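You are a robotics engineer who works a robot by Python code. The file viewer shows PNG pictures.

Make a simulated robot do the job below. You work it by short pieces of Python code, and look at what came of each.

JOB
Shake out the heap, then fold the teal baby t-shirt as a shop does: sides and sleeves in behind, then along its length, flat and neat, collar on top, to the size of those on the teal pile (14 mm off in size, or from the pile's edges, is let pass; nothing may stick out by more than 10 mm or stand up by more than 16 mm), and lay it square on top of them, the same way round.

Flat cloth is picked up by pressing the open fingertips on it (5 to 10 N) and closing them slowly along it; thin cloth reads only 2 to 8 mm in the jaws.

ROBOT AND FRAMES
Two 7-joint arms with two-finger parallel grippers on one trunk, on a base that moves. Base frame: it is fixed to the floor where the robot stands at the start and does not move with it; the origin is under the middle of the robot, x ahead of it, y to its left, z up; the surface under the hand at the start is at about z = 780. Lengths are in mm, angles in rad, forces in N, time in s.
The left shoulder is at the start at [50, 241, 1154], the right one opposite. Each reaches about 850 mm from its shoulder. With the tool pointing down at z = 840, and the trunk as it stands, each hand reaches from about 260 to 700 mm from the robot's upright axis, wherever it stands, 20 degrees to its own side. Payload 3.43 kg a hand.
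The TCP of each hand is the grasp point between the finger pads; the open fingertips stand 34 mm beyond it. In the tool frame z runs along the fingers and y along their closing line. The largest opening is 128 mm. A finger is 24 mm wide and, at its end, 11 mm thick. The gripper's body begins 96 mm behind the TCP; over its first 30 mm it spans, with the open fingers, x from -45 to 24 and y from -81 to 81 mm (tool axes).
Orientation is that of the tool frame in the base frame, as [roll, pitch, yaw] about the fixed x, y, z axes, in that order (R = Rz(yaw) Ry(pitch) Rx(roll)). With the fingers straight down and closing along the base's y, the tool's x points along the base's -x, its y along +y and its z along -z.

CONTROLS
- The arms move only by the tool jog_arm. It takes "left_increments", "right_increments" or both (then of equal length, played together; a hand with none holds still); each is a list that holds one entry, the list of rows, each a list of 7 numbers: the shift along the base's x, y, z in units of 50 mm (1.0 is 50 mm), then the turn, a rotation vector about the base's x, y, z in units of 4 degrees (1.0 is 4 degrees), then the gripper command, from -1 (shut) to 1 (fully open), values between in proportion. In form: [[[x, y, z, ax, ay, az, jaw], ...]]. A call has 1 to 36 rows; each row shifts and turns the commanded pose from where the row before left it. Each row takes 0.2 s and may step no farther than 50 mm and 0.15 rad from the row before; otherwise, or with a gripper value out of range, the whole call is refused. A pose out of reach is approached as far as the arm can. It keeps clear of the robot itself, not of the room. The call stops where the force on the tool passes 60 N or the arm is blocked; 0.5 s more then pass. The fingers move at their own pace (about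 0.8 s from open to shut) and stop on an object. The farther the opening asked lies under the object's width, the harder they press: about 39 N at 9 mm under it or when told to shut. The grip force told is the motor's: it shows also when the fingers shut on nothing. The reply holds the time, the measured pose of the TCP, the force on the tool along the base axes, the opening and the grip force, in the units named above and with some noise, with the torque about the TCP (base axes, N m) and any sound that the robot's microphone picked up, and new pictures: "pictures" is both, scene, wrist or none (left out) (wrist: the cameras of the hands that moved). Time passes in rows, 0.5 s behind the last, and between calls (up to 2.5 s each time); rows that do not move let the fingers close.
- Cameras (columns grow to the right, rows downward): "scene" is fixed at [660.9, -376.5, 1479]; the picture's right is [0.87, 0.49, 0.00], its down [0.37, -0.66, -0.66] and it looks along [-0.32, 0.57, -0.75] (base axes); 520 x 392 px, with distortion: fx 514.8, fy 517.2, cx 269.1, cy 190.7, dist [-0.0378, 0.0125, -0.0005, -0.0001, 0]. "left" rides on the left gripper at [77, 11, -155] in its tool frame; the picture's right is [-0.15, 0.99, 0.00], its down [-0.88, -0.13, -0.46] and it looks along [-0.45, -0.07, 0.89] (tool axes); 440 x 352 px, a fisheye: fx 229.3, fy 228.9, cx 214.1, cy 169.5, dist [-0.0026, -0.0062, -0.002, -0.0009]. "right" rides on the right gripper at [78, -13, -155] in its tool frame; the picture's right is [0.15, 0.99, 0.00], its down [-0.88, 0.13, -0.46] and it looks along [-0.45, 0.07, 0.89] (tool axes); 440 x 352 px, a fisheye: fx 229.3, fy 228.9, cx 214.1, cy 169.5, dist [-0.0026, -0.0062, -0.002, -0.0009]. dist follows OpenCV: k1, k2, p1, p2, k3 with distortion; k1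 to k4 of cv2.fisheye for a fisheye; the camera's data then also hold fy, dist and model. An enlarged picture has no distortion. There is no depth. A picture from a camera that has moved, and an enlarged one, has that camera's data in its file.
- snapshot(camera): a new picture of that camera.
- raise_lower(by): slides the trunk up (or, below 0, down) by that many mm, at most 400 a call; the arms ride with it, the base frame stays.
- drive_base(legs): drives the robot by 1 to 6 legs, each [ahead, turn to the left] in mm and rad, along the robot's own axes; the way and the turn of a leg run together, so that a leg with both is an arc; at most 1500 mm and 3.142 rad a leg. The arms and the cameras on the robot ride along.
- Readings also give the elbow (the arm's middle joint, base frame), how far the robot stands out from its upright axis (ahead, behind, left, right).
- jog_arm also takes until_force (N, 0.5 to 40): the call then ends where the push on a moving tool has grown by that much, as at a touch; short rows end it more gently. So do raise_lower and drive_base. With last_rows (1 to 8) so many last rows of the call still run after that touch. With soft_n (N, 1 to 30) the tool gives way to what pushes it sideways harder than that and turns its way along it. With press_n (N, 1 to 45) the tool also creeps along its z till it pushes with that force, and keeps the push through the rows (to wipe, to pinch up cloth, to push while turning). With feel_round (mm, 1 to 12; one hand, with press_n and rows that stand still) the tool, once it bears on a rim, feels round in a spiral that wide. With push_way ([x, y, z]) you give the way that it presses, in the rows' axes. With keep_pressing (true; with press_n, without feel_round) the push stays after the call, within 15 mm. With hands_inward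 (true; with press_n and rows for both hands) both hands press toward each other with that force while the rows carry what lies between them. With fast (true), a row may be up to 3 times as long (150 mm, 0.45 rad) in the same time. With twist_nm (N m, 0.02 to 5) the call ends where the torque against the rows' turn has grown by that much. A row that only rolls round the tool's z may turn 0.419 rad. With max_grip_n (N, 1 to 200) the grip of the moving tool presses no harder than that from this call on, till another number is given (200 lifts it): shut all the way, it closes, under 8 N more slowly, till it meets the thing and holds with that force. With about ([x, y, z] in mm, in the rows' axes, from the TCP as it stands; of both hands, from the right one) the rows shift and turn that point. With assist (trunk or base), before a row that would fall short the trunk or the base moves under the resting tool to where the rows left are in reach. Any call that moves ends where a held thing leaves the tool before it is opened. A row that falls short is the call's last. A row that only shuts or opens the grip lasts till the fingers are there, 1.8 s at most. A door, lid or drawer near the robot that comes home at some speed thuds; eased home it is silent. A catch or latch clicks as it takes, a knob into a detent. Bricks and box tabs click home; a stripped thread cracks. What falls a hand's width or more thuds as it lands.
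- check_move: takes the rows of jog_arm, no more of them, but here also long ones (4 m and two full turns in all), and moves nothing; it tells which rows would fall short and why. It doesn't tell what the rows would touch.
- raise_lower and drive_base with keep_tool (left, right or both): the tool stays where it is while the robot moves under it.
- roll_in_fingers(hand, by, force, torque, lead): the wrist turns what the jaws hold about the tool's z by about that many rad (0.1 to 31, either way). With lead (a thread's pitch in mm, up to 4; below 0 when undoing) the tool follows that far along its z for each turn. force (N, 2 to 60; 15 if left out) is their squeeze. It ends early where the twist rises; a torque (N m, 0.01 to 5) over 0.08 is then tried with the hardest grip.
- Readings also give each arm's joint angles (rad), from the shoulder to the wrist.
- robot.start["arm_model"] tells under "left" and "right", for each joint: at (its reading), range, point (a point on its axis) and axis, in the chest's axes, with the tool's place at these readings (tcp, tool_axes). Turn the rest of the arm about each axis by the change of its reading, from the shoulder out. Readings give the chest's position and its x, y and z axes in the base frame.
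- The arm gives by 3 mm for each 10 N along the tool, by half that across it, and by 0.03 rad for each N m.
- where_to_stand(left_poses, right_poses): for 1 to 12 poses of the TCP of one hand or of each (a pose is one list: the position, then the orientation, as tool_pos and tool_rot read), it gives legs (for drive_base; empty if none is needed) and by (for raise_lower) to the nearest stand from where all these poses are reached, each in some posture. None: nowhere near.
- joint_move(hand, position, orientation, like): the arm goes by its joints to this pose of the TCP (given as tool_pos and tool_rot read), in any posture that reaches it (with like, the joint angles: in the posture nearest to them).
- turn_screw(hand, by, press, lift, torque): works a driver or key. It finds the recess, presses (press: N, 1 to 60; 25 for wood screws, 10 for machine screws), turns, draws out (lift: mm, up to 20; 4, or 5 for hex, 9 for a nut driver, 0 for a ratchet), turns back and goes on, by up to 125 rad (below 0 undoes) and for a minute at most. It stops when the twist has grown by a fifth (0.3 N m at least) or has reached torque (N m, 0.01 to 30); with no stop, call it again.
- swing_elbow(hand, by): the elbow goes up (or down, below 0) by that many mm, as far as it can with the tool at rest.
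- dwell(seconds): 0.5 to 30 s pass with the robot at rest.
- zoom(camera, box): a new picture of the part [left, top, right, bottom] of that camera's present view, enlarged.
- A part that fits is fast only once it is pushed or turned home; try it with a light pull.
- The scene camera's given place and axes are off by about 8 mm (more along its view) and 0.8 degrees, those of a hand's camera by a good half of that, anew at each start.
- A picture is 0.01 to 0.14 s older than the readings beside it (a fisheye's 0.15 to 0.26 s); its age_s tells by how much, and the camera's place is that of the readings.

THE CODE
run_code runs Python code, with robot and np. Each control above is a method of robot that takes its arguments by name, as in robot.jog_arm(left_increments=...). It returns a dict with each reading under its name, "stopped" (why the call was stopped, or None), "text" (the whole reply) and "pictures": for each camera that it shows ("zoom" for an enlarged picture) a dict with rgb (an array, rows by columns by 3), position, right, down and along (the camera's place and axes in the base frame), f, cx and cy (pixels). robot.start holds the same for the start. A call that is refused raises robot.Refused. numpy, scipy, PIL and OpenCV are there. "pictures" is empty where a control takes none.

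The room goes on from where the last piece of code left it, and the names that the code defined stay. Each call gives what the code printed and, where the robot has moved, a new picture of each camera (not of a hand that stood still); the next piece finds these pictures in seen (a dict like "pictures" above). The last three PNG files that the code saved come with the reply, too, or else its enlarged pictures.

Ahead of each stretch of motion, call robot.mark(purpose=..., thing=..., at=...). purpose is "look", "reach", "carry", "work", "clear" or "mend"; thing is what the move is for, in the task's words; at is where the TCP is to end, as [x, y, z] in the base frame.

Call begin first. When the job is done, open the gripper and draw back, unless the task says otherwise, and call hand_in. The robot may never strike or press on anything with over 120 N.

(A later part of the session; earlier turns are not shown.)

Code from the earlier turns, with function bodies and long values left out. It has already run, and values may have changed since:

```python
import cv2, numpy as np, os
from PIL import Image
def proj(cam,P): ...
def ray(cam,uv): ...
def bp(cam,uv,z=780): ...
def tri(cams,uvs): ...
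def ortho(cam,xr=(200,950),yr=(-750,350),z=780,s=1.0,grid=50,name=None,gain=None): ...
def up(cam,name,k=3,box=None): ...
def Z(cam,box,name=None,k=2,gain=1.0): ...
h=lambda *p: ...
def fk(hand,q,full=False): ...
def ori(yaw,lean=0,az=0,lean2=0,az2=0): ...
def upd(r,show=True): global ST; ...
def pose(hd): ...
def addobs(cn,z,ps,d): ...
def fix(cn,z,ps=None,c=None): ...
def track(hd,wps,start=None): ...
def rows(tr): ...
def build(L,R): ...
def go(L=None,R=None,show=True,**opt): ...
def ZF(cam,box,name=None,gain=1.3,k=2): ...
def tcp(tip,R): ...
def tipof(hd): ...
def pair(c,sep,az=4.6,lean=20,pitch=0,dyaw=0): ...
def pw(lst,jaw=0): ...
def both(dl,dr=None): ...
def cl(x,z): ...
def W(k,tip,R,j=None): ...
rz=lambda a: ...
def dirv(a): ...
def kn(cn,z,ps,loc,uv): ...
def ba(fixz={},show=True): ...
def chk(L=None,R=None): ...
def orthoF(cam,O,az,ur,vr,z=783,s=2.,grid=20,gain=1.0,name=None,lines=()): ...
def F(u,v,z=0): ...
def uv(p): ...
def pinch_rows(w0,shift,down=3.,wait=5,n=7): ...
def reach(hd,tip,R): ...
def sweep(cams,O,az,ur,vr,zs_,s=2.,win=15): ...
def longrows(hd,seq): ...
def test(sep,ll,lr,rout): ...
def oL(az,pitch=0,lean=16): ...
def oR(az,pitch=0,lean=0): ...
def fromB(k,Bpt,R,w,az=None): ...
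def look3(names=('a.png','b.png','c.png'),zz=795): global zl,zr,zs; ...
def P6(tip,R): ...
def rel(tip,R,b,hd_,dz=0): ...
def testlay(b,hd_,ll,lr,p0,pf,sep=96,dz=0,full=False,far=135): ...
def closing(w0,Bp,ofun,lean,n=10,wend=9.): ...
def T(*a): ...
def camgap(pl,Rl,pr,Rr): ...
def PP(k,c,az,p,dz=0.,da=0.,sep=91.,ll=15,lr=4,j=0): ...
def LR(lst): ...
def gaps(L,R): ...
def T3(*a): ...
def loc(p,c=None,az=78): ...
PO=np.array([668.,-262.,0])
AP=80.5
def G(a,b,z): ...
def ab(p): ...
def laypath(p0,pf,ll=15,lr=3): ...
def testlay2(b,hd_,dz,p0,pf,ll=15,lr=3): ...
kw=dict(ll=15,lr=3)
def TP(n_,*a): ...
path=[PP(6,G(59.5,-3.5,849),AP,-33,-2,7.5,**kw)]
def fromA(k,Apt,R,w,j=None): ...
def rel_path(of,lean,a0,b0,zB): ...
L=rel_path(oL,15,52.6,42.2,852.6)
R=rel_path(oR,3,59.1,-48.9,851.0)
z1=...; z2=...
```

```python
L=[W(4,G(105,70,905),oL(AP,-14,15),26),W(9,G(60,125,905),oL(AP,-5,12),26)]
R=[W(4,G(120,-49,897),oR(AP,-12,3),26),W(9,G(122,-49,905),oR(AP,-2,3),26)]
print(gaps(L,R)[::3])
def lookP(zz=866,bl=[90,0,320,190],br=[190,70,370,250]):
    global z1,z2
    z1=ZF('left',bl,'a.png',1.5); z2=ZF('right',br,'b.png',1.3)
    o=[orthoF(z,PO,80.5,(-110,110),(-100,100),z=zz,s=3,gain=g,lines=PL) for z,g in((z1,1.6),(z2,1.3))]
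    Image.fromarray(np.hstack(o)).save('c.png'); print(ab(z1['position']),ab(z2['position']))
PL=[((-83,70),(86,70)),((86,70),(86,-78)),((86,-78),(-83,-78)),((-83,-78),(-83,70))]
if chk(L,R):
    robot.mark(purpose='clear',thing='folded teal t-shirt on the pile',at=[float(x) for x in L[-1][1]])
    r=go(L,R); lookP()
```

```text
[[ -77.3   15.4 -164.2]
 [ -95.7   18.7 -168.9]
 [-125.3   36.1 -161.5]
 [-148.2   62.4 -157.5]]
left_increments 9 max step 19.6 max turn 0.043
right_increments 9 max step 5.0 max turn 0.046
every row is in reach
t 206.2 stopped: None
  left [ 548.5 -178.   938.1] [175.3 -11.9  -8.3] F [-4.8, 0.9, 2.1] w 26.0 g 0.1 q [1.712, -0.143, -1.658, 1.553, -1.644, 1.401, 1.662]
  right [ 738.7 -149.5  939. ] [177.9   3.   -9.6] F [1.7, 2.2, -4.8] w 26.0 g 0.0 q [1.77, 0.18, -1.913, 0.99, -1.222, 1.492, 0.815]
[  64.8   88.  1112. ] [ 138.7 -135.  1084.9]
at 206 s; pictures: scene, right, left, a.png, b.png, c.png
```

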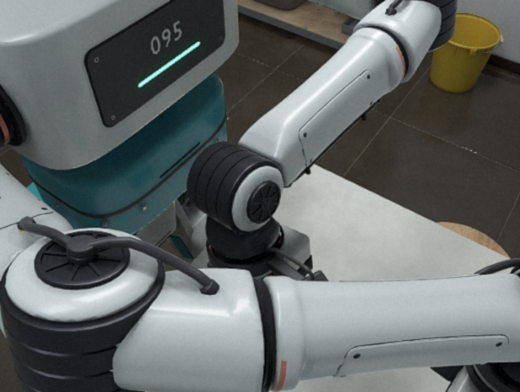

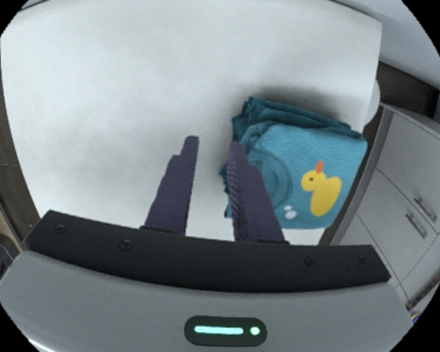

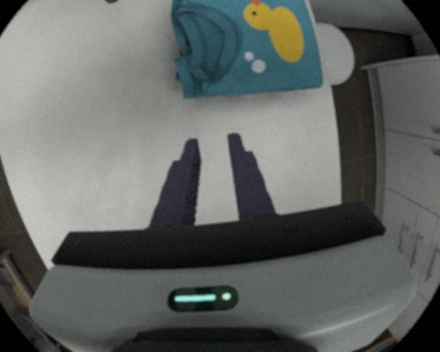

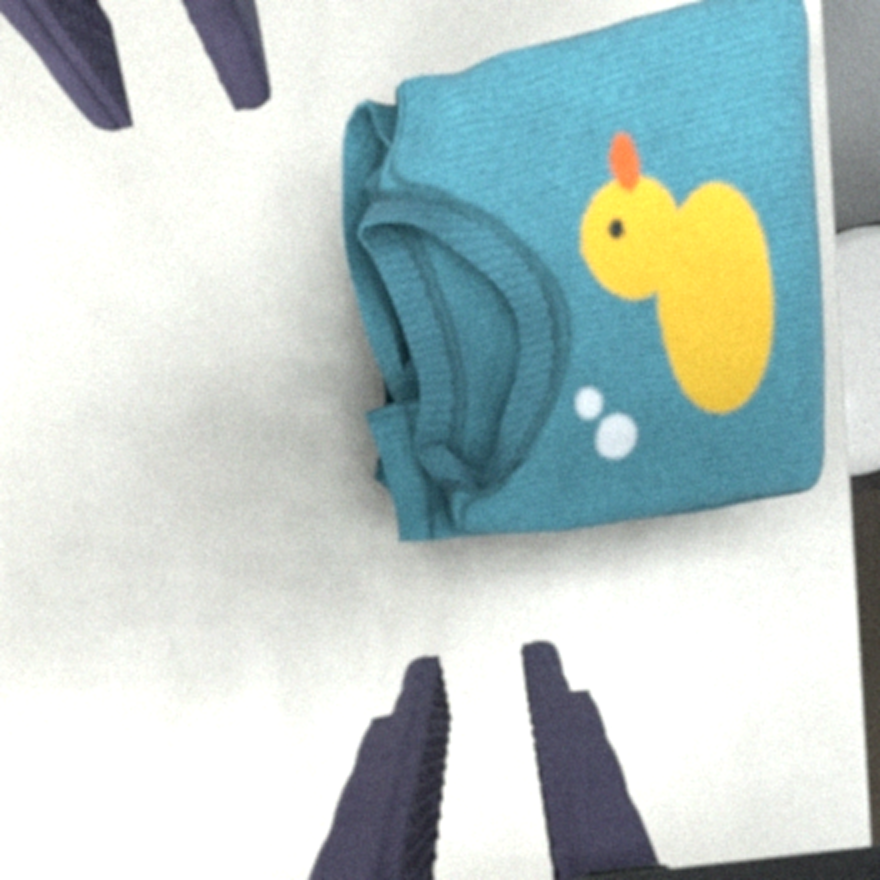

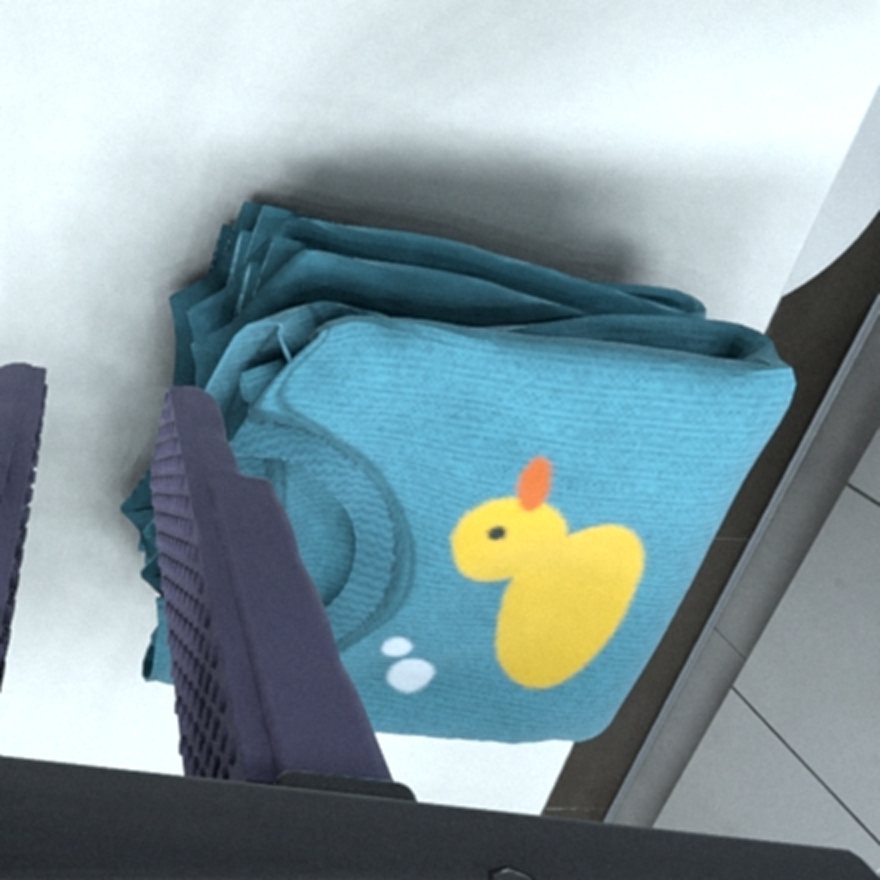

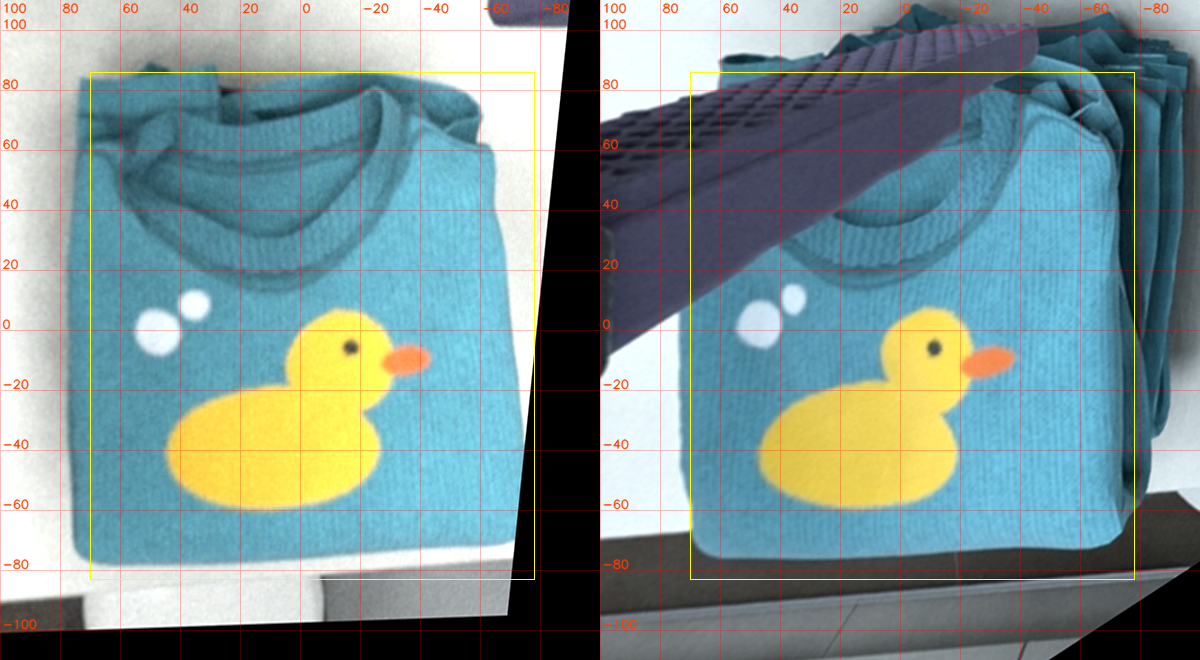

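```python
y1=ZF('left',[160,40,235,110],'a.png',1.9); y2=ZF('left',[160,0,235,60],'b.png',1.9); y3=ZF('right',[225,100,300,175],'c.png',1.4)
zl_=ZF('left',[160,0,335,110]); zr_=ZF('right',[220,105,375,240])
Hh,sc=sweep([zl_,zr_],PO,AP,(-90,90),(-80,80),np.arange(845,895,1.5),s=2.,win=10)
print('   ',list(range(70,-71,-10)))
for a_ in range(80,-81,-10):
    print(a_,' '.join([ (str(int(Hh[int((90-a_)*2),int((80-b_)*2)])) if sc[int((90-a_)*2),int((80-b_)*2)]>0.35 else ' - ') for b_ in range(70,-71,-10)]))
TP('eye',(z1,(617,229)),(z2,(497,533))); TP('bubble1',(z1,(588,403)),(z2,(397,647))); TP('bubble2',(z1,(616,436)),(z2,(410,675)))
TP('beak',(z1,(623,132)),(z2,(541,457))); TP('breast',(z1,(716,182)),(z2,(622,525))); TP('tail',(z1,(720,413)),(z2,(535,688)))
TP('R shoulder',(z1,(403,82)),(z2,(333,322))); TP('L hem corner',(z1,(400,541)),(z2,(146,680)))
```

```text
[70, 60, 50, 40, 30, 20, 10, 0, -10, -20, -30, -40, -50, -60, -70]
80  -   -   -   -   -   -   -   -   -   -   -  860  -   -   - 
70  -   -  857  -   -  882  -   -   -   -   -   -  884  -   - 
60  -  851 876  -   -   -   -  873  -   -  864 863 855 855  - 
50  -   -   -   -   -   -   -  869 863 863 863 863  -   -  876
40 890  -   -   -   -  860  -  864 863 863 863 863  -   -  876
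30 890  -   -  863  -  860 855  -  867 866 864  -   -   -  875
20  -   -   -  876 864 863 858  -  869 866  -   -   -   -  857
10  -  866 864 864 866 866  -  875 866 869 870  -   -   -  855
0 861 864 864 864  -   -  870 870 888 870 872  -   -   -  855
-10 861 864 863 866 867 864 867  -  870 872 873  -   -   -  860
-20 861  -  861 870 854 858 864 866 872 873 875  -   -   -  860
-30 861  -  869 869 870 857 860  -  872 872 873 875  -   -  867
-40 861  -  869 869 867 851  -  869 873 873 873  -   -   -  866
-50 861  -  869 867 867 866 864 864 872 875 894 893  -   -  866
-60 860  -   -  867 894 866 864 863 893 893 893 891 891  -   - 
-70 858  -   -  894 894 893 891  -   -   -   -  888  -   -   - 
-80  -   -  879  -   -   -   -   -   -   -  851 851 852 854  - 
eye [ -4.  -14.3 870.9] [0.9 0.9]
bubble1 [  9.2  35.5 866. ] [0.8 0.8]
bubble2 [ -0.1  47.6 864.9] [1.1 1.1]
beak [ -7.7 -40.4 870.6] [1.3 1.3]
breast [-37.6 -23.  873.1] [0.1 0.1]
tail [-39.4  44.6 869. ] [0.9 0.9]
R shoulder [ 59.4 -67.5 860.2] [0.6 0.6]
L hem corner [ 85.5  72.6 851.4] [0.9 0.9]
at 206 s; pictures: a.png, b.png, c.png
```

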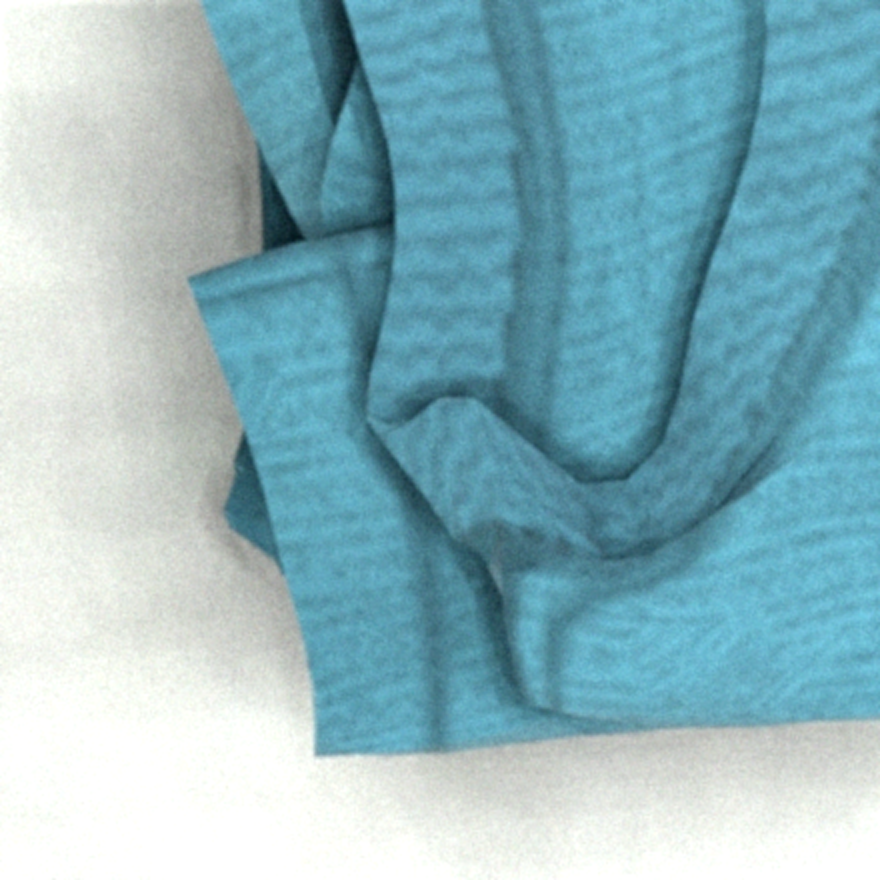

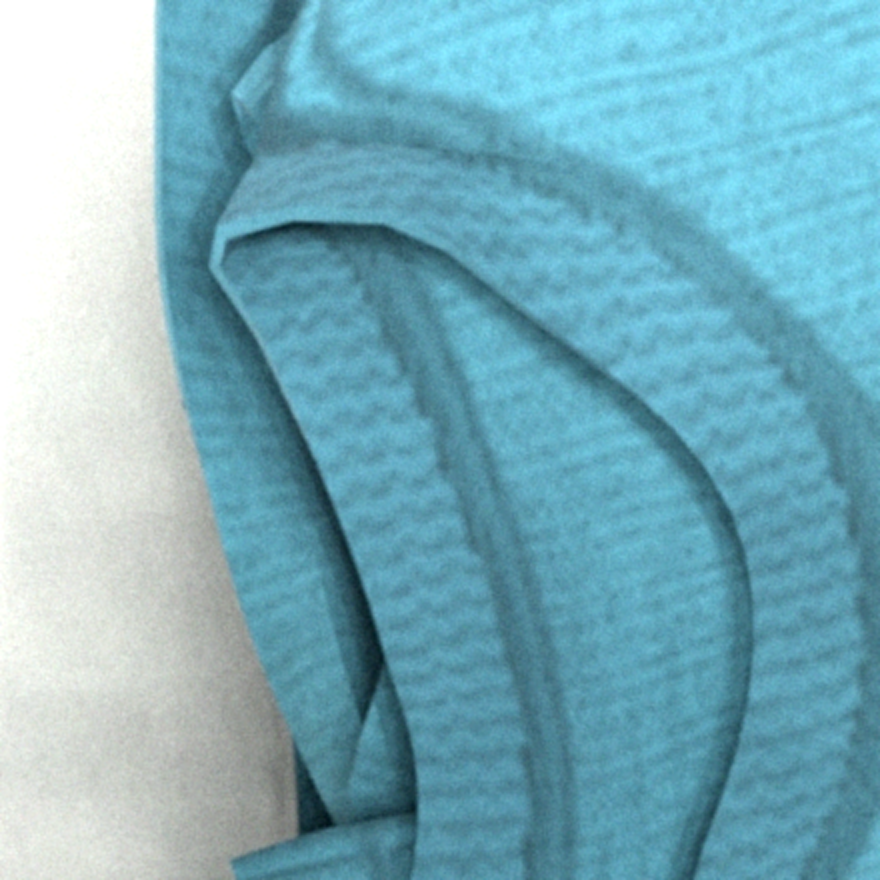

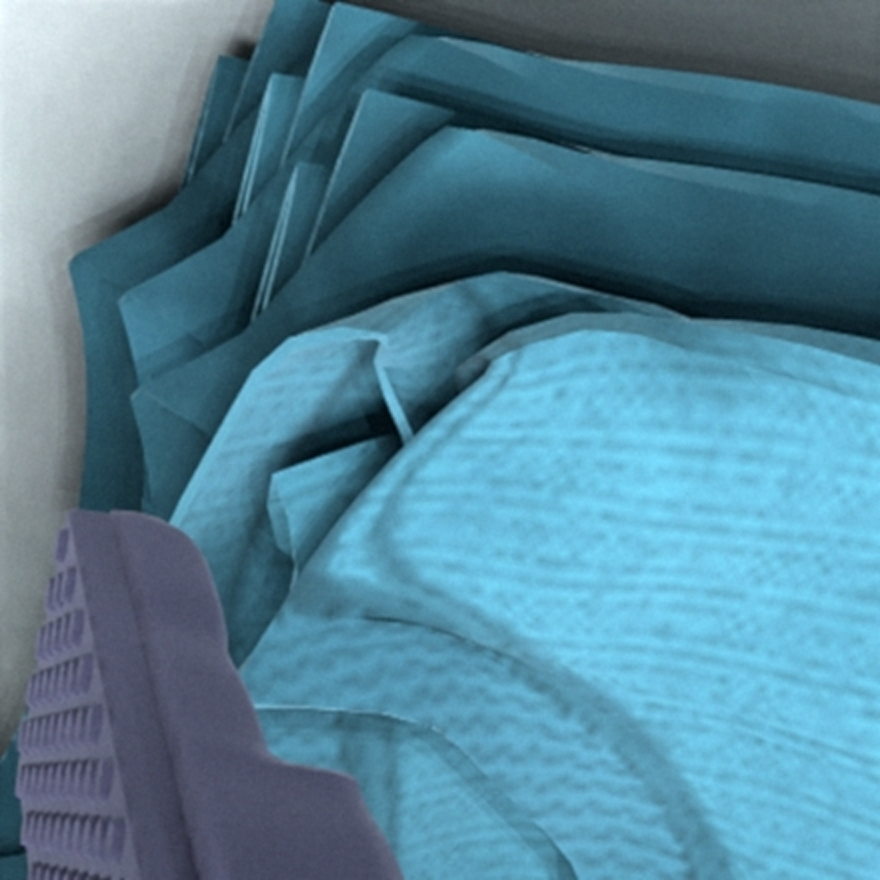

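```python
L=[W(3,G(60,118,905),oL(AP,-7,11),26),W(9,G(62,80,893),oL(AP,-18,6),26)]
R=[W(7,G(15,-58,962),oR(AP,0,3),100),(9,None,None,100)]
print(gaps(L,R)[::2])
if chk(L,R):
    robot.mark(purpose='mend',thing='teal t-shirt: near shoulder and collar tip, to draw them over the hem',at=[float(x) for x in L[-1][1]])
    r=go(L,R)
    z1=ZF('left',[160,50,270,160],'a.png',1.8); z2=ZF('right',[120,140,220,230],'b.png',1.4); z3=ZF('right',[120,70,310,235],'c.png',1.3)
    print(ab(z1['position']),ab(z2['position']))
```

```text
[[-148.1   62.7 -157.4]
 [-143.9   35.8 -147. ]
 [-134.1  -19.7 -123.2]
 [-111.8  -74.5  -95.8]
 [ -90.9  -94.8  -84. ]]
left_increments 9 max step 10.1 max turn 0.048
right_increments 9 max step 26.0 max turn 0.008
every row is in reach
t 208.3 stopped: None
  left [ 597.4 -176.5  925.1] [161.8  -5.8  -7.7] F [-4.1, 1.3, 2.7] w 26.0 g 0.0 q [1.576, 0.038, -1.599, 1.499, -1.618, 1.215, 1.422]
  right [ 728.8 -257.   996.1] [-180.     3.    -9.5] F [2.4, 1.6, -4.5] w 100.3 g 0.0 q [1.873, 0.45, -1.887, 1.1, -1.215, 1.58, 0.665]
[ 112.7   22.5 1088.7] [  25.7 -143.4 1142.6]
at 208 s; pictures: scene, right, left, a.png, b.png, c.png
```

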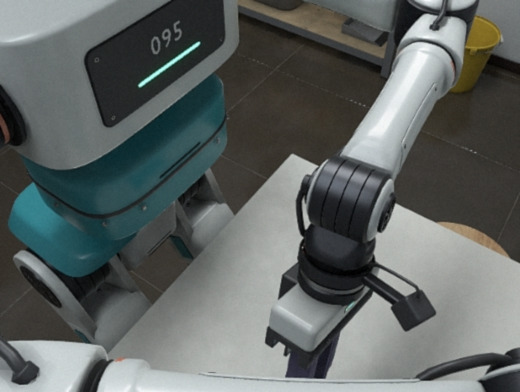

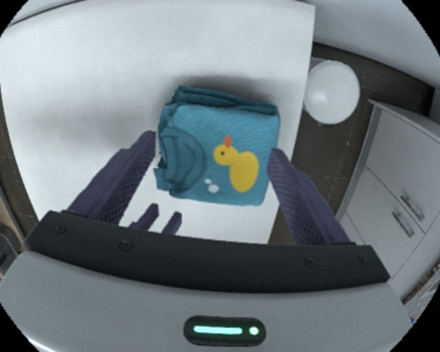

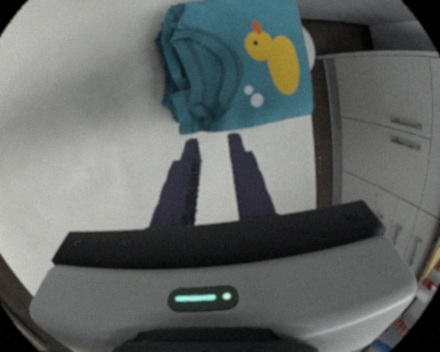

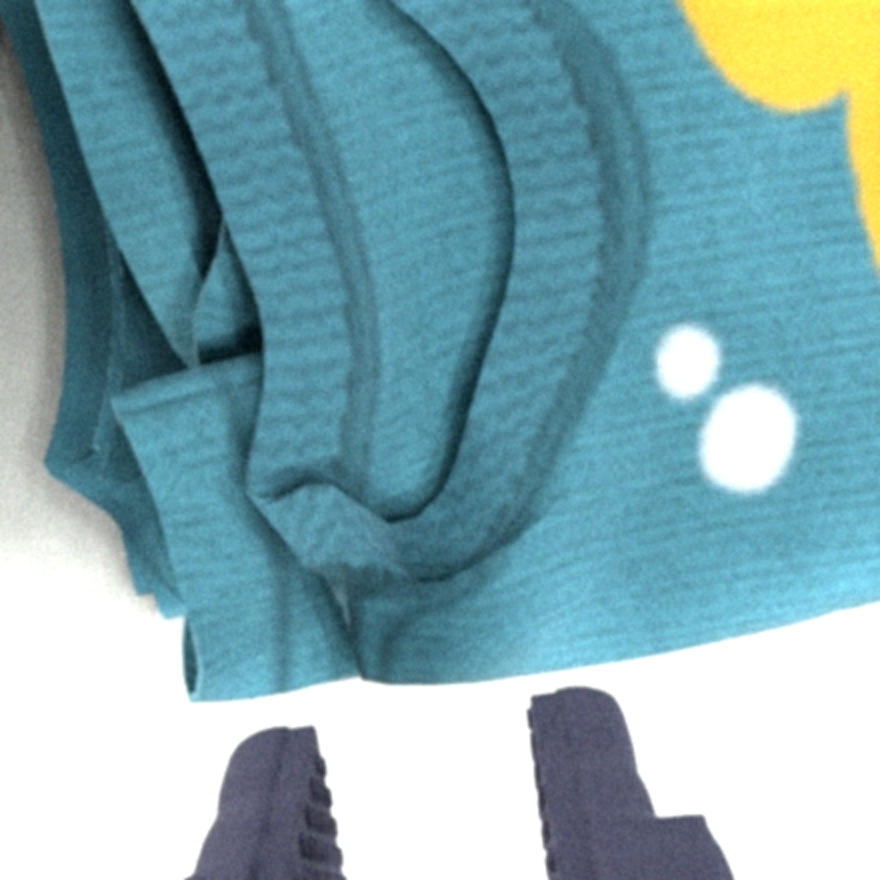

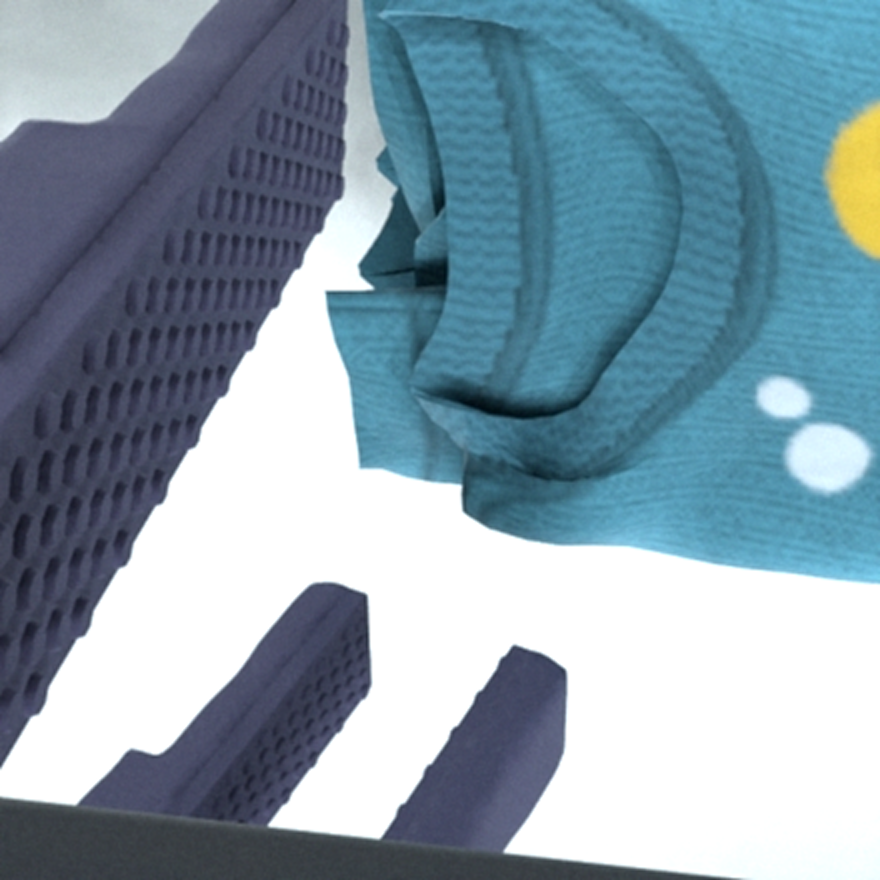

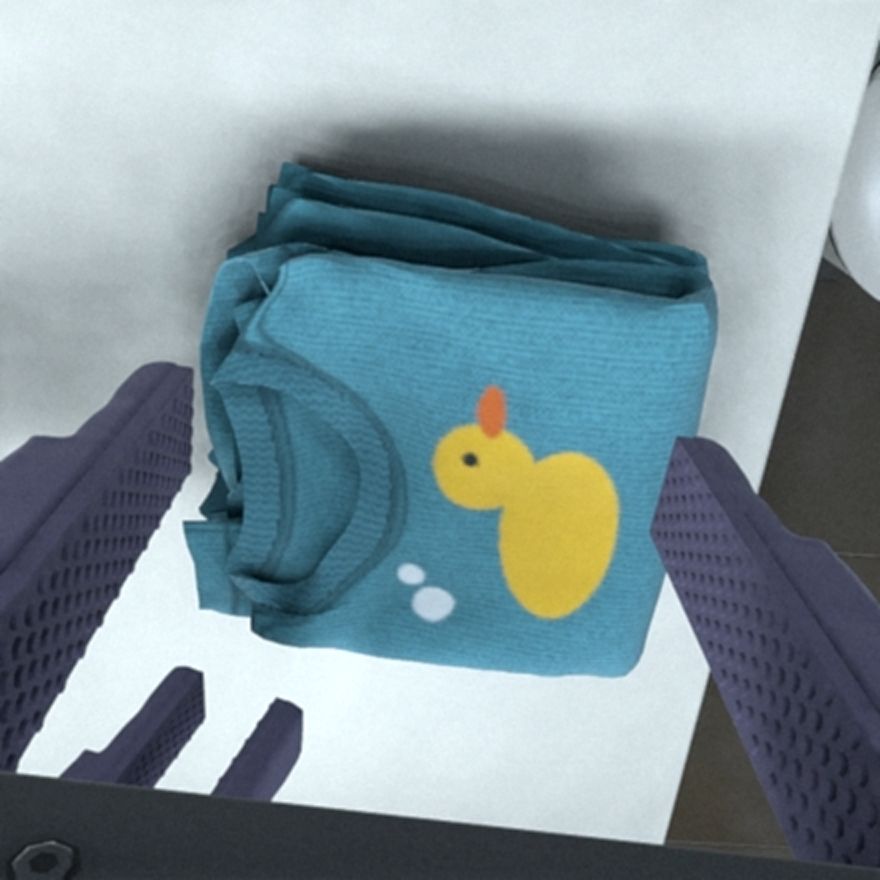

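```python
TP('L collar tip',(z1,(252,495)),(z2,(415,392)),(y1,(370,420)))
TP('buckle top',(z1,(322,485)),(z2,(480,412)),(y1,(460,398)))
TP('band bend',(z1,(412,518)),(z2,(570,408)),(y1,(610,482)))
TP('junction',(z1,(335,580)),(z2,(466,450)),(y1,(497,565)))
TP('shoulder corner',(z1,(363,680)),(z2,(463,510)),(y1,(535,705)))
TP('flap corner',(z1,(112,400)),(z2,(327,292)),(y1,(189,278)))
TP('hem corner',(z1,(197,700)),(z2,(361,467)),(y1,(316,756)))
TP('hem stitch edge',(z1,(282,692)),(z2,(430,480)),(y1,(437,750)))
TP('R collar tip',(z2,(380,14)),(y2,(212,265)))
zl_=ZF('left',[150,0,320,140]); zr_=ZF('right',[145,80,295,215])
o=[orthoF(z,PO,80.5,(-110,110),(-100,100),z=864,s=3,gain=g,lines=PL) for z,g in((zl_,1.6),(zr_,1.3))]
Image.fromarray(np.hstack(o)).save('c.png')
```

```text
L collar tip [ 73.9  42.3 867.9] [1.5 0.9 1.3]
buckle top [ 63.9  42.4 870.5] [1.6 1.4 0.8]
band bend [ 49.2  49.7 855.8] [0.9 0.8 1.1]
junction [ 64.1  56.1 864.2] [1.8 1.7 1.9]
shoulder corner [ 62.9  70.1 864.6] [1.4 2.7 2.3]
flap corner [ 89.7  27.1 864. ] [0.9 1.5 1.2]
hem corner [ 85.5  71.2 852.9] [2.  1.4 1.7]
hem stitch edge [ 72.6  72.4 852.7] [1.8 1.3 1.6]
R collar tip [ 82.  -25.7 864.8] [1.3 1.3]
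at 208 s; pictures: c.png
```

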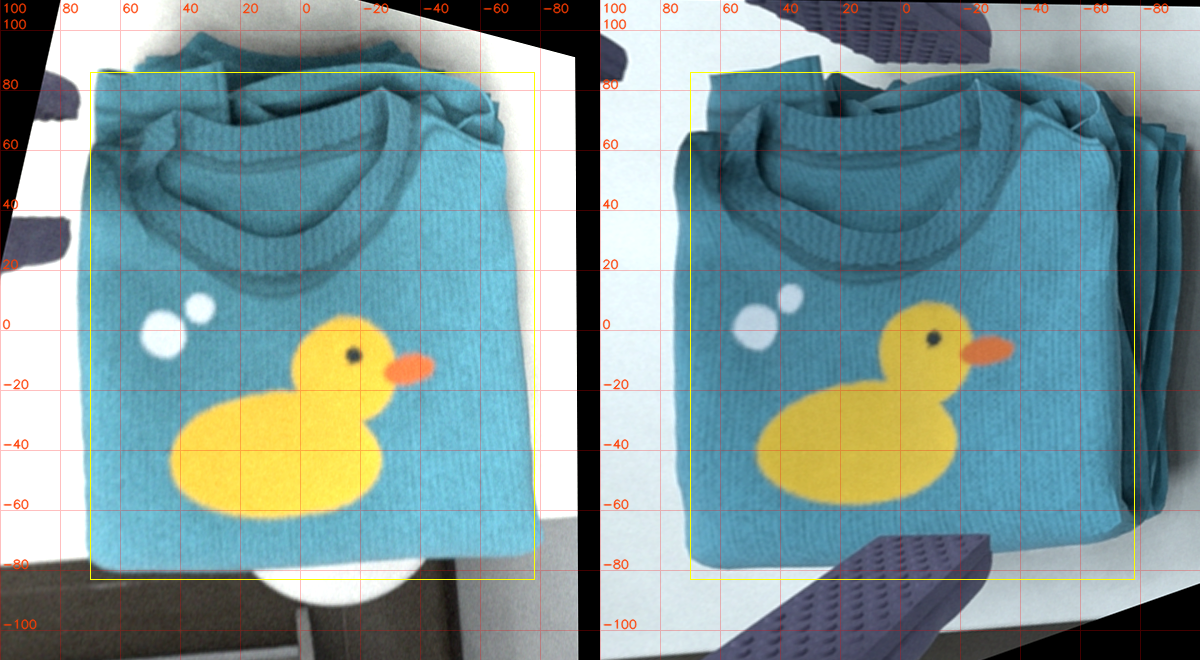

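```python
def fromBp(k,Bpt,R,w,j=None):
    y=R[:,1]; y=y if y@dirv(AP)>0 else -y
    return W(k,np.array(Bpt)-y*w/2,R,w if j is None else j)
Rp=oL(AP,-45,8)
L=[fromBp(5,G(92,50,878),oL(AP,-38,8),22),fromBp(8,G(87,43,861),Rp,22),fromBp(12,G(67,43,859.5),Rp,22),(13,None,None,22)]
g_=gaps(L,[(13,None,None,100)]); print(g_[::3])
if chk(L,None):
    robot.mark(purpose='mend',thing='teal t-shirt: near collar tip',at=[float(x) for x in L[2][1]])
    r=go(L,None); print(ab(tipof('left')))
    z1=ZF('left',[160,80,280,190],'a.png',1.8); z2=ZF('right',[120,140,220,230],'b.png',1.4)
```

```text
[[ -87.1  -97.5  -82.3]
 [ -72.8 -147.1  -67.5]
 [ -58.4 -189.   -37. ]
 [ -53.1 -192.6  -17.1]
 [ -53.1 -176.4  -16.2]]
left_increments 13 max step 12.4 max turn 0.091
every row is in reach
t 211.1 stopped: None
  left [ 635.  -172.6  891. ] [134.7  -5.6  -4.1] F [-4.5, 0.5, 2.4] w 22.0 g 0.1 q [1.297, 0.312, -1.529, 1.576, -1.642, 0.75, 1.168]
  right [ 728.8 -257.   996.1] [-180.     3.    -9.5] F [1.9, 1.0, -4.5] w 100.3 g 0.1 q [1.874, 0.449, -1.885, 1.098, -1.215, 1.581, 0.665]
[ 58.9  42.7 867.2]
at 211 s; pictures: scene, left, a.png, b.png
```

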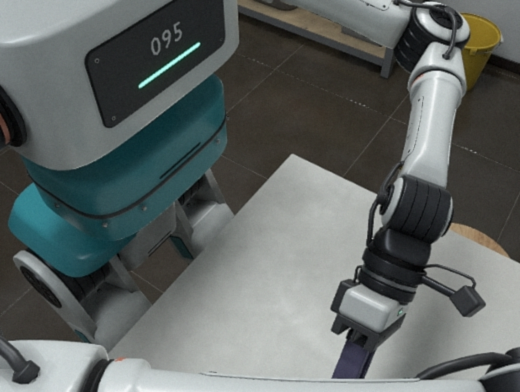

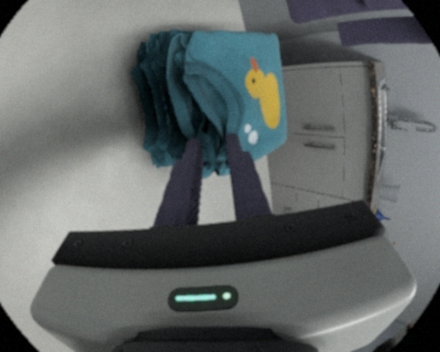

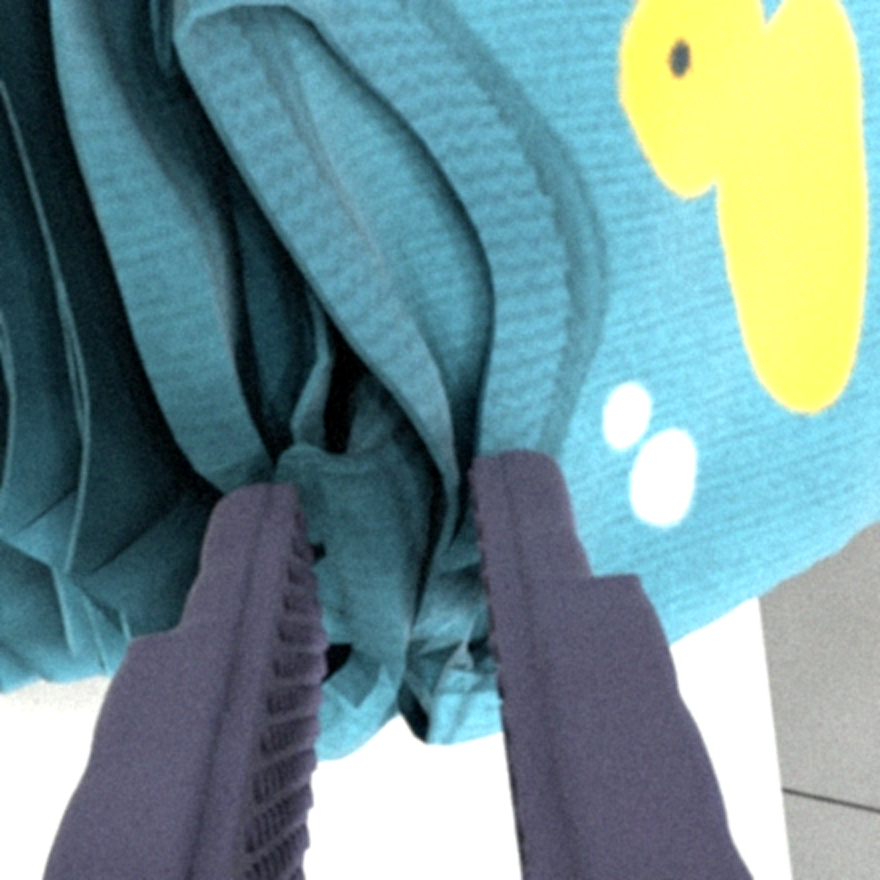

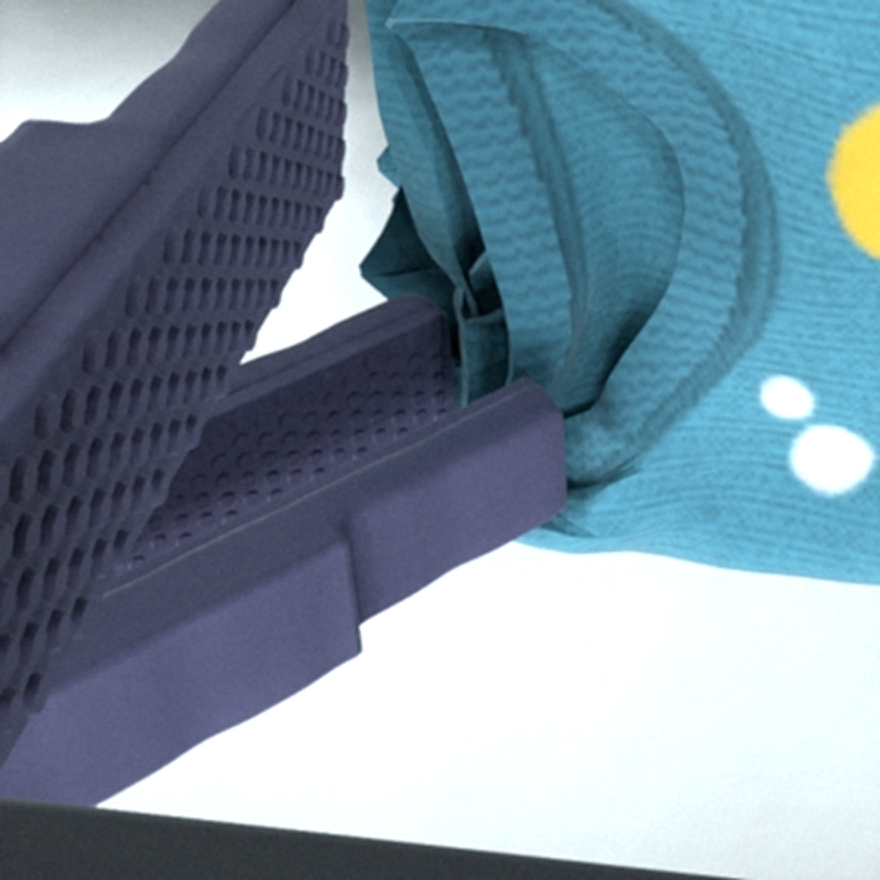

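```python
L=[fromBp(3,G(73,43,866),oL(AP,-40,8),22),fromBp(8,G(88,45,878),oL(AP,-22,6),30)]
if chk(L,None):
    robot.mark(purpose='mend',thing='teal t-shirt: near collar tip',at=[float(x) for x in L[-1][1]])
    r=go(L,None); print(ab(tipof('left')))
    z1=ZF('left',[160,80,280,190],'a.png',1.8); z2=ZF('right',[120,140,220,230],'b.png',1.4)
```

```text
left_increments 8 max step 4.2 max turn 0.084
every row is in reach
t 213.1 stopped: None
  left [ 633.9 -167.7  915.1] [158.   -5.5  -7. ] F [-3.3, 1.6, 2.0] w 29.9 g 0.0 q [1.532, 0.096, -1.592, 1.431, -1.595, 1.147, 1.293]
  right [ 728.7 -256.8  996. ] [-180.     3.    -9.5] F [1.5, 1.4, -4.3] w 100.3 g 0.0 q [1.874, 0.449, -1.885, 1.098, -1.215, 1.581, 0.665]
[ 74.8  45.6 883.7]
at 213 s; pictures: scene, left, a.png, b.png
```

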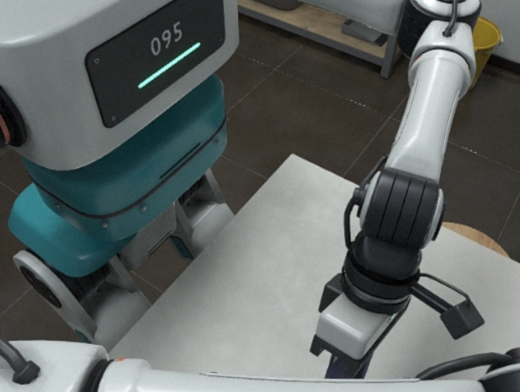

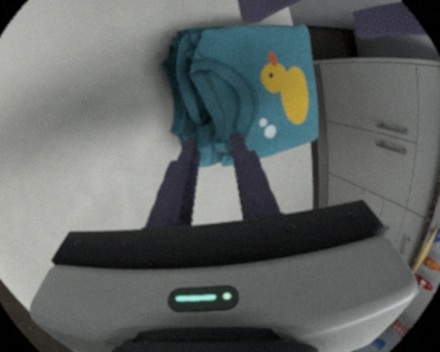

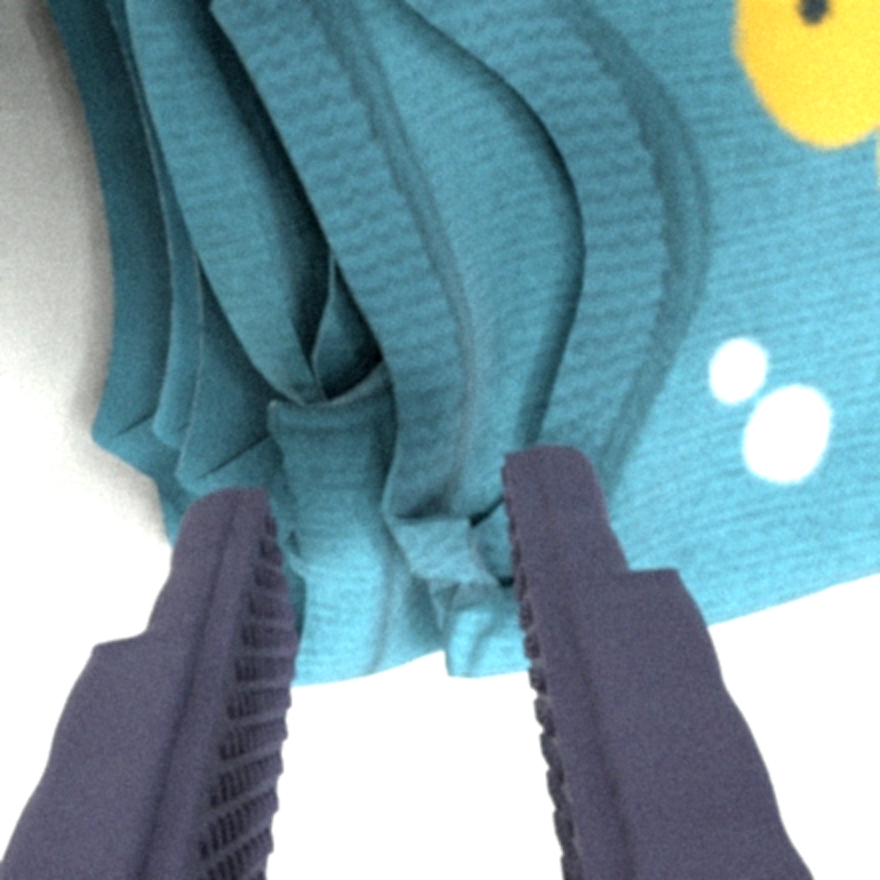

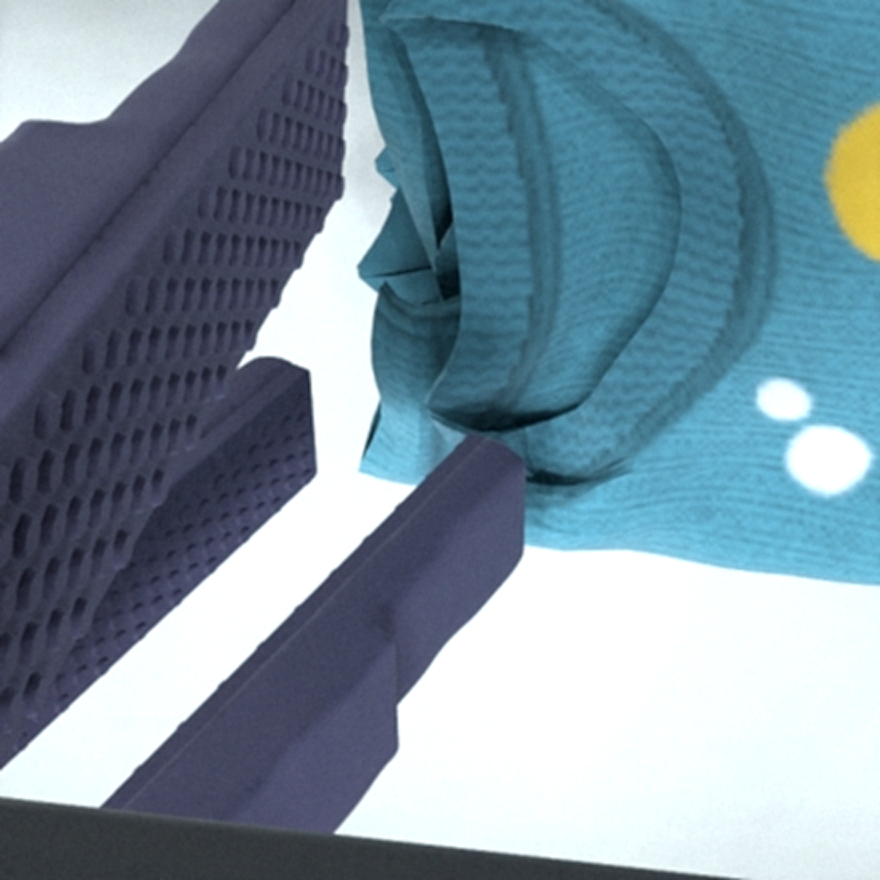

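```python
TP('L collar tip',(z1,(386,513)),(z2,(429,407)))
TP('buckle top',(z1,(468,520)),(z2,(497,428)))
TP('flap corner',(z1,(271,404)),(z2,(381,287)))
TP('hem corner',(z1,(292,686)),(z2,(361,470)))
zl_=ZF('left',[160,10,330,175]); zr_=ZF('right',[145,80,295,215])
o=[orthoF(z,PO,80.5,(20,110),(-10,90),z=zz,s=5,gain=g,grid=10) for zz in(868,) for z,g in((z1,1.8),(z2,1.4))]
Image.fromarray(np.hstack(o)).save('c.png'); print(ab(z1['position']))
```

```text
L collar tip [ 71.2  42.5 873.1] [0.3 0.3]
buckle top [ 59.2  46.  872.5] [0.8 0.8]
flap corner [ 82.3  26.2 862.2] [0.4 0.4]
hem corner [ 85.5  69.3 858.2] [0.9 0.9]
[ 138.6  -12.  1075.7]
at 213 s; pictures: c.png
```

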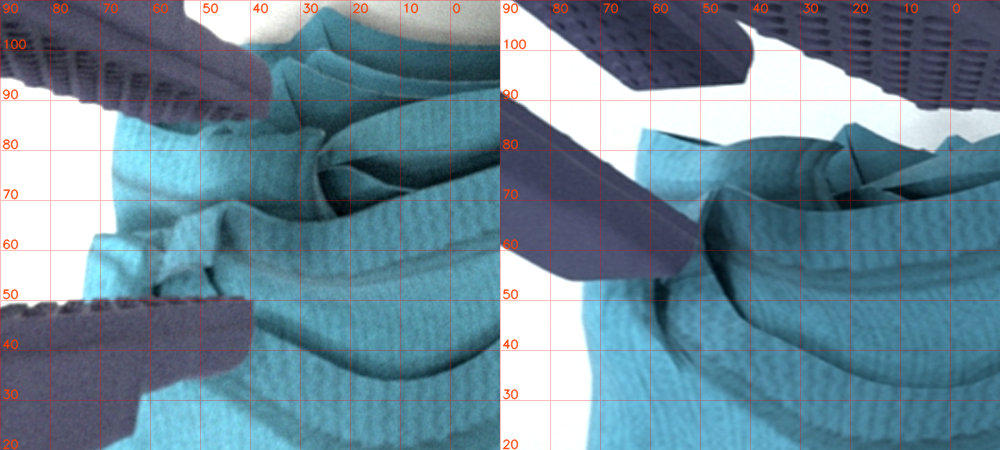

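```python
Rp=oL(AP,-6,6)
L=[W(4,G(66,47,878),oL(AP,-10,6),27),W(8,G(64.5,47,865),Rp,27),W(12,G(64.5,47,864),Rp,11),W(13,G(64.5,47,864),Rp,0),(16,None,None,0)]
g_=gaps(L,[(16,None,None,100)]); print(g_[::3])
```

```text
[[ -51.7 -122.7  -71.1]
 [ -52.9  -84.9  -74.7]
 [ -52.8  -63.6  -68.1]
 [ -52.5  -58.9  -62.1]
 [ -52.5  -58.9  -61.5]
 [ -52.5  -58.9  -61.5]]
at 213 s; pictures: none, as the robot has not moved
```

```python
L=[W(5,G(66,47,878),oL(AP,-12,7),27),W(9,G(64.5,47,865),oL(AP,-6,7),27),W(13,G(64.5,47,864),oL(AP,-6,7),11),W(14,G(64.5,47,864),oL(AP,-6,7),0),(17,None,None,0)]
R=[W(5,G(-25,-66,975),oR(AP,0,3),124),(17,None,None,124)]
print(gaps(L,R)[::3])
if chk(L,R):
    robot.mark(purpose='mend',thing='teal t-shirt: pinch the near collar tip',at=[float(x) for x in L[2][1]])
    r=go(L,R); print(ab(tipof('left')))
    z1=ZF('left',[160,80,280,190],'a.png',1.8); z2=ZF('right',[100,140,200,230],'b.png',1.4)
```

```text
[[ -51.7 -122.7  -71.1]
 [ -60.  -126.5  -65.1]
 [ -64.6 -114.1  -58.8]
 [ -64.1  -99.1  -49.8]
 [ -64.   -99.1  -48.9]
 [ -64.   -99.1  -48.8]]
left_increments 17 max step 4.4 max turn 0.045
right_increments 17 max step 12.8 max turn 0.0
every row is in reach
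t 222.7 stopped: None
  left [ 628.7 -186.6  897.5] [173.8  -7.1  -9. ] F [-2.8, 2.5, 2.6] w 3.5 g 14.3 q [1.592, -0.166, -1.682, 1.185, -1.599, 1.333, 1.3]
  right [ 730.7 -298.1 1008.7] [-179.9    3.    -9.5] F [3.0, 1.5, -4.5] w 124.5 g 0.0 q [1.888, 0.503, -1.883, 1.049, -1.225, 1.62, 0.569]
[ 64.2  47.  864. ]
at 223 s; pictures: scene, right, left, a.png, b.png
```

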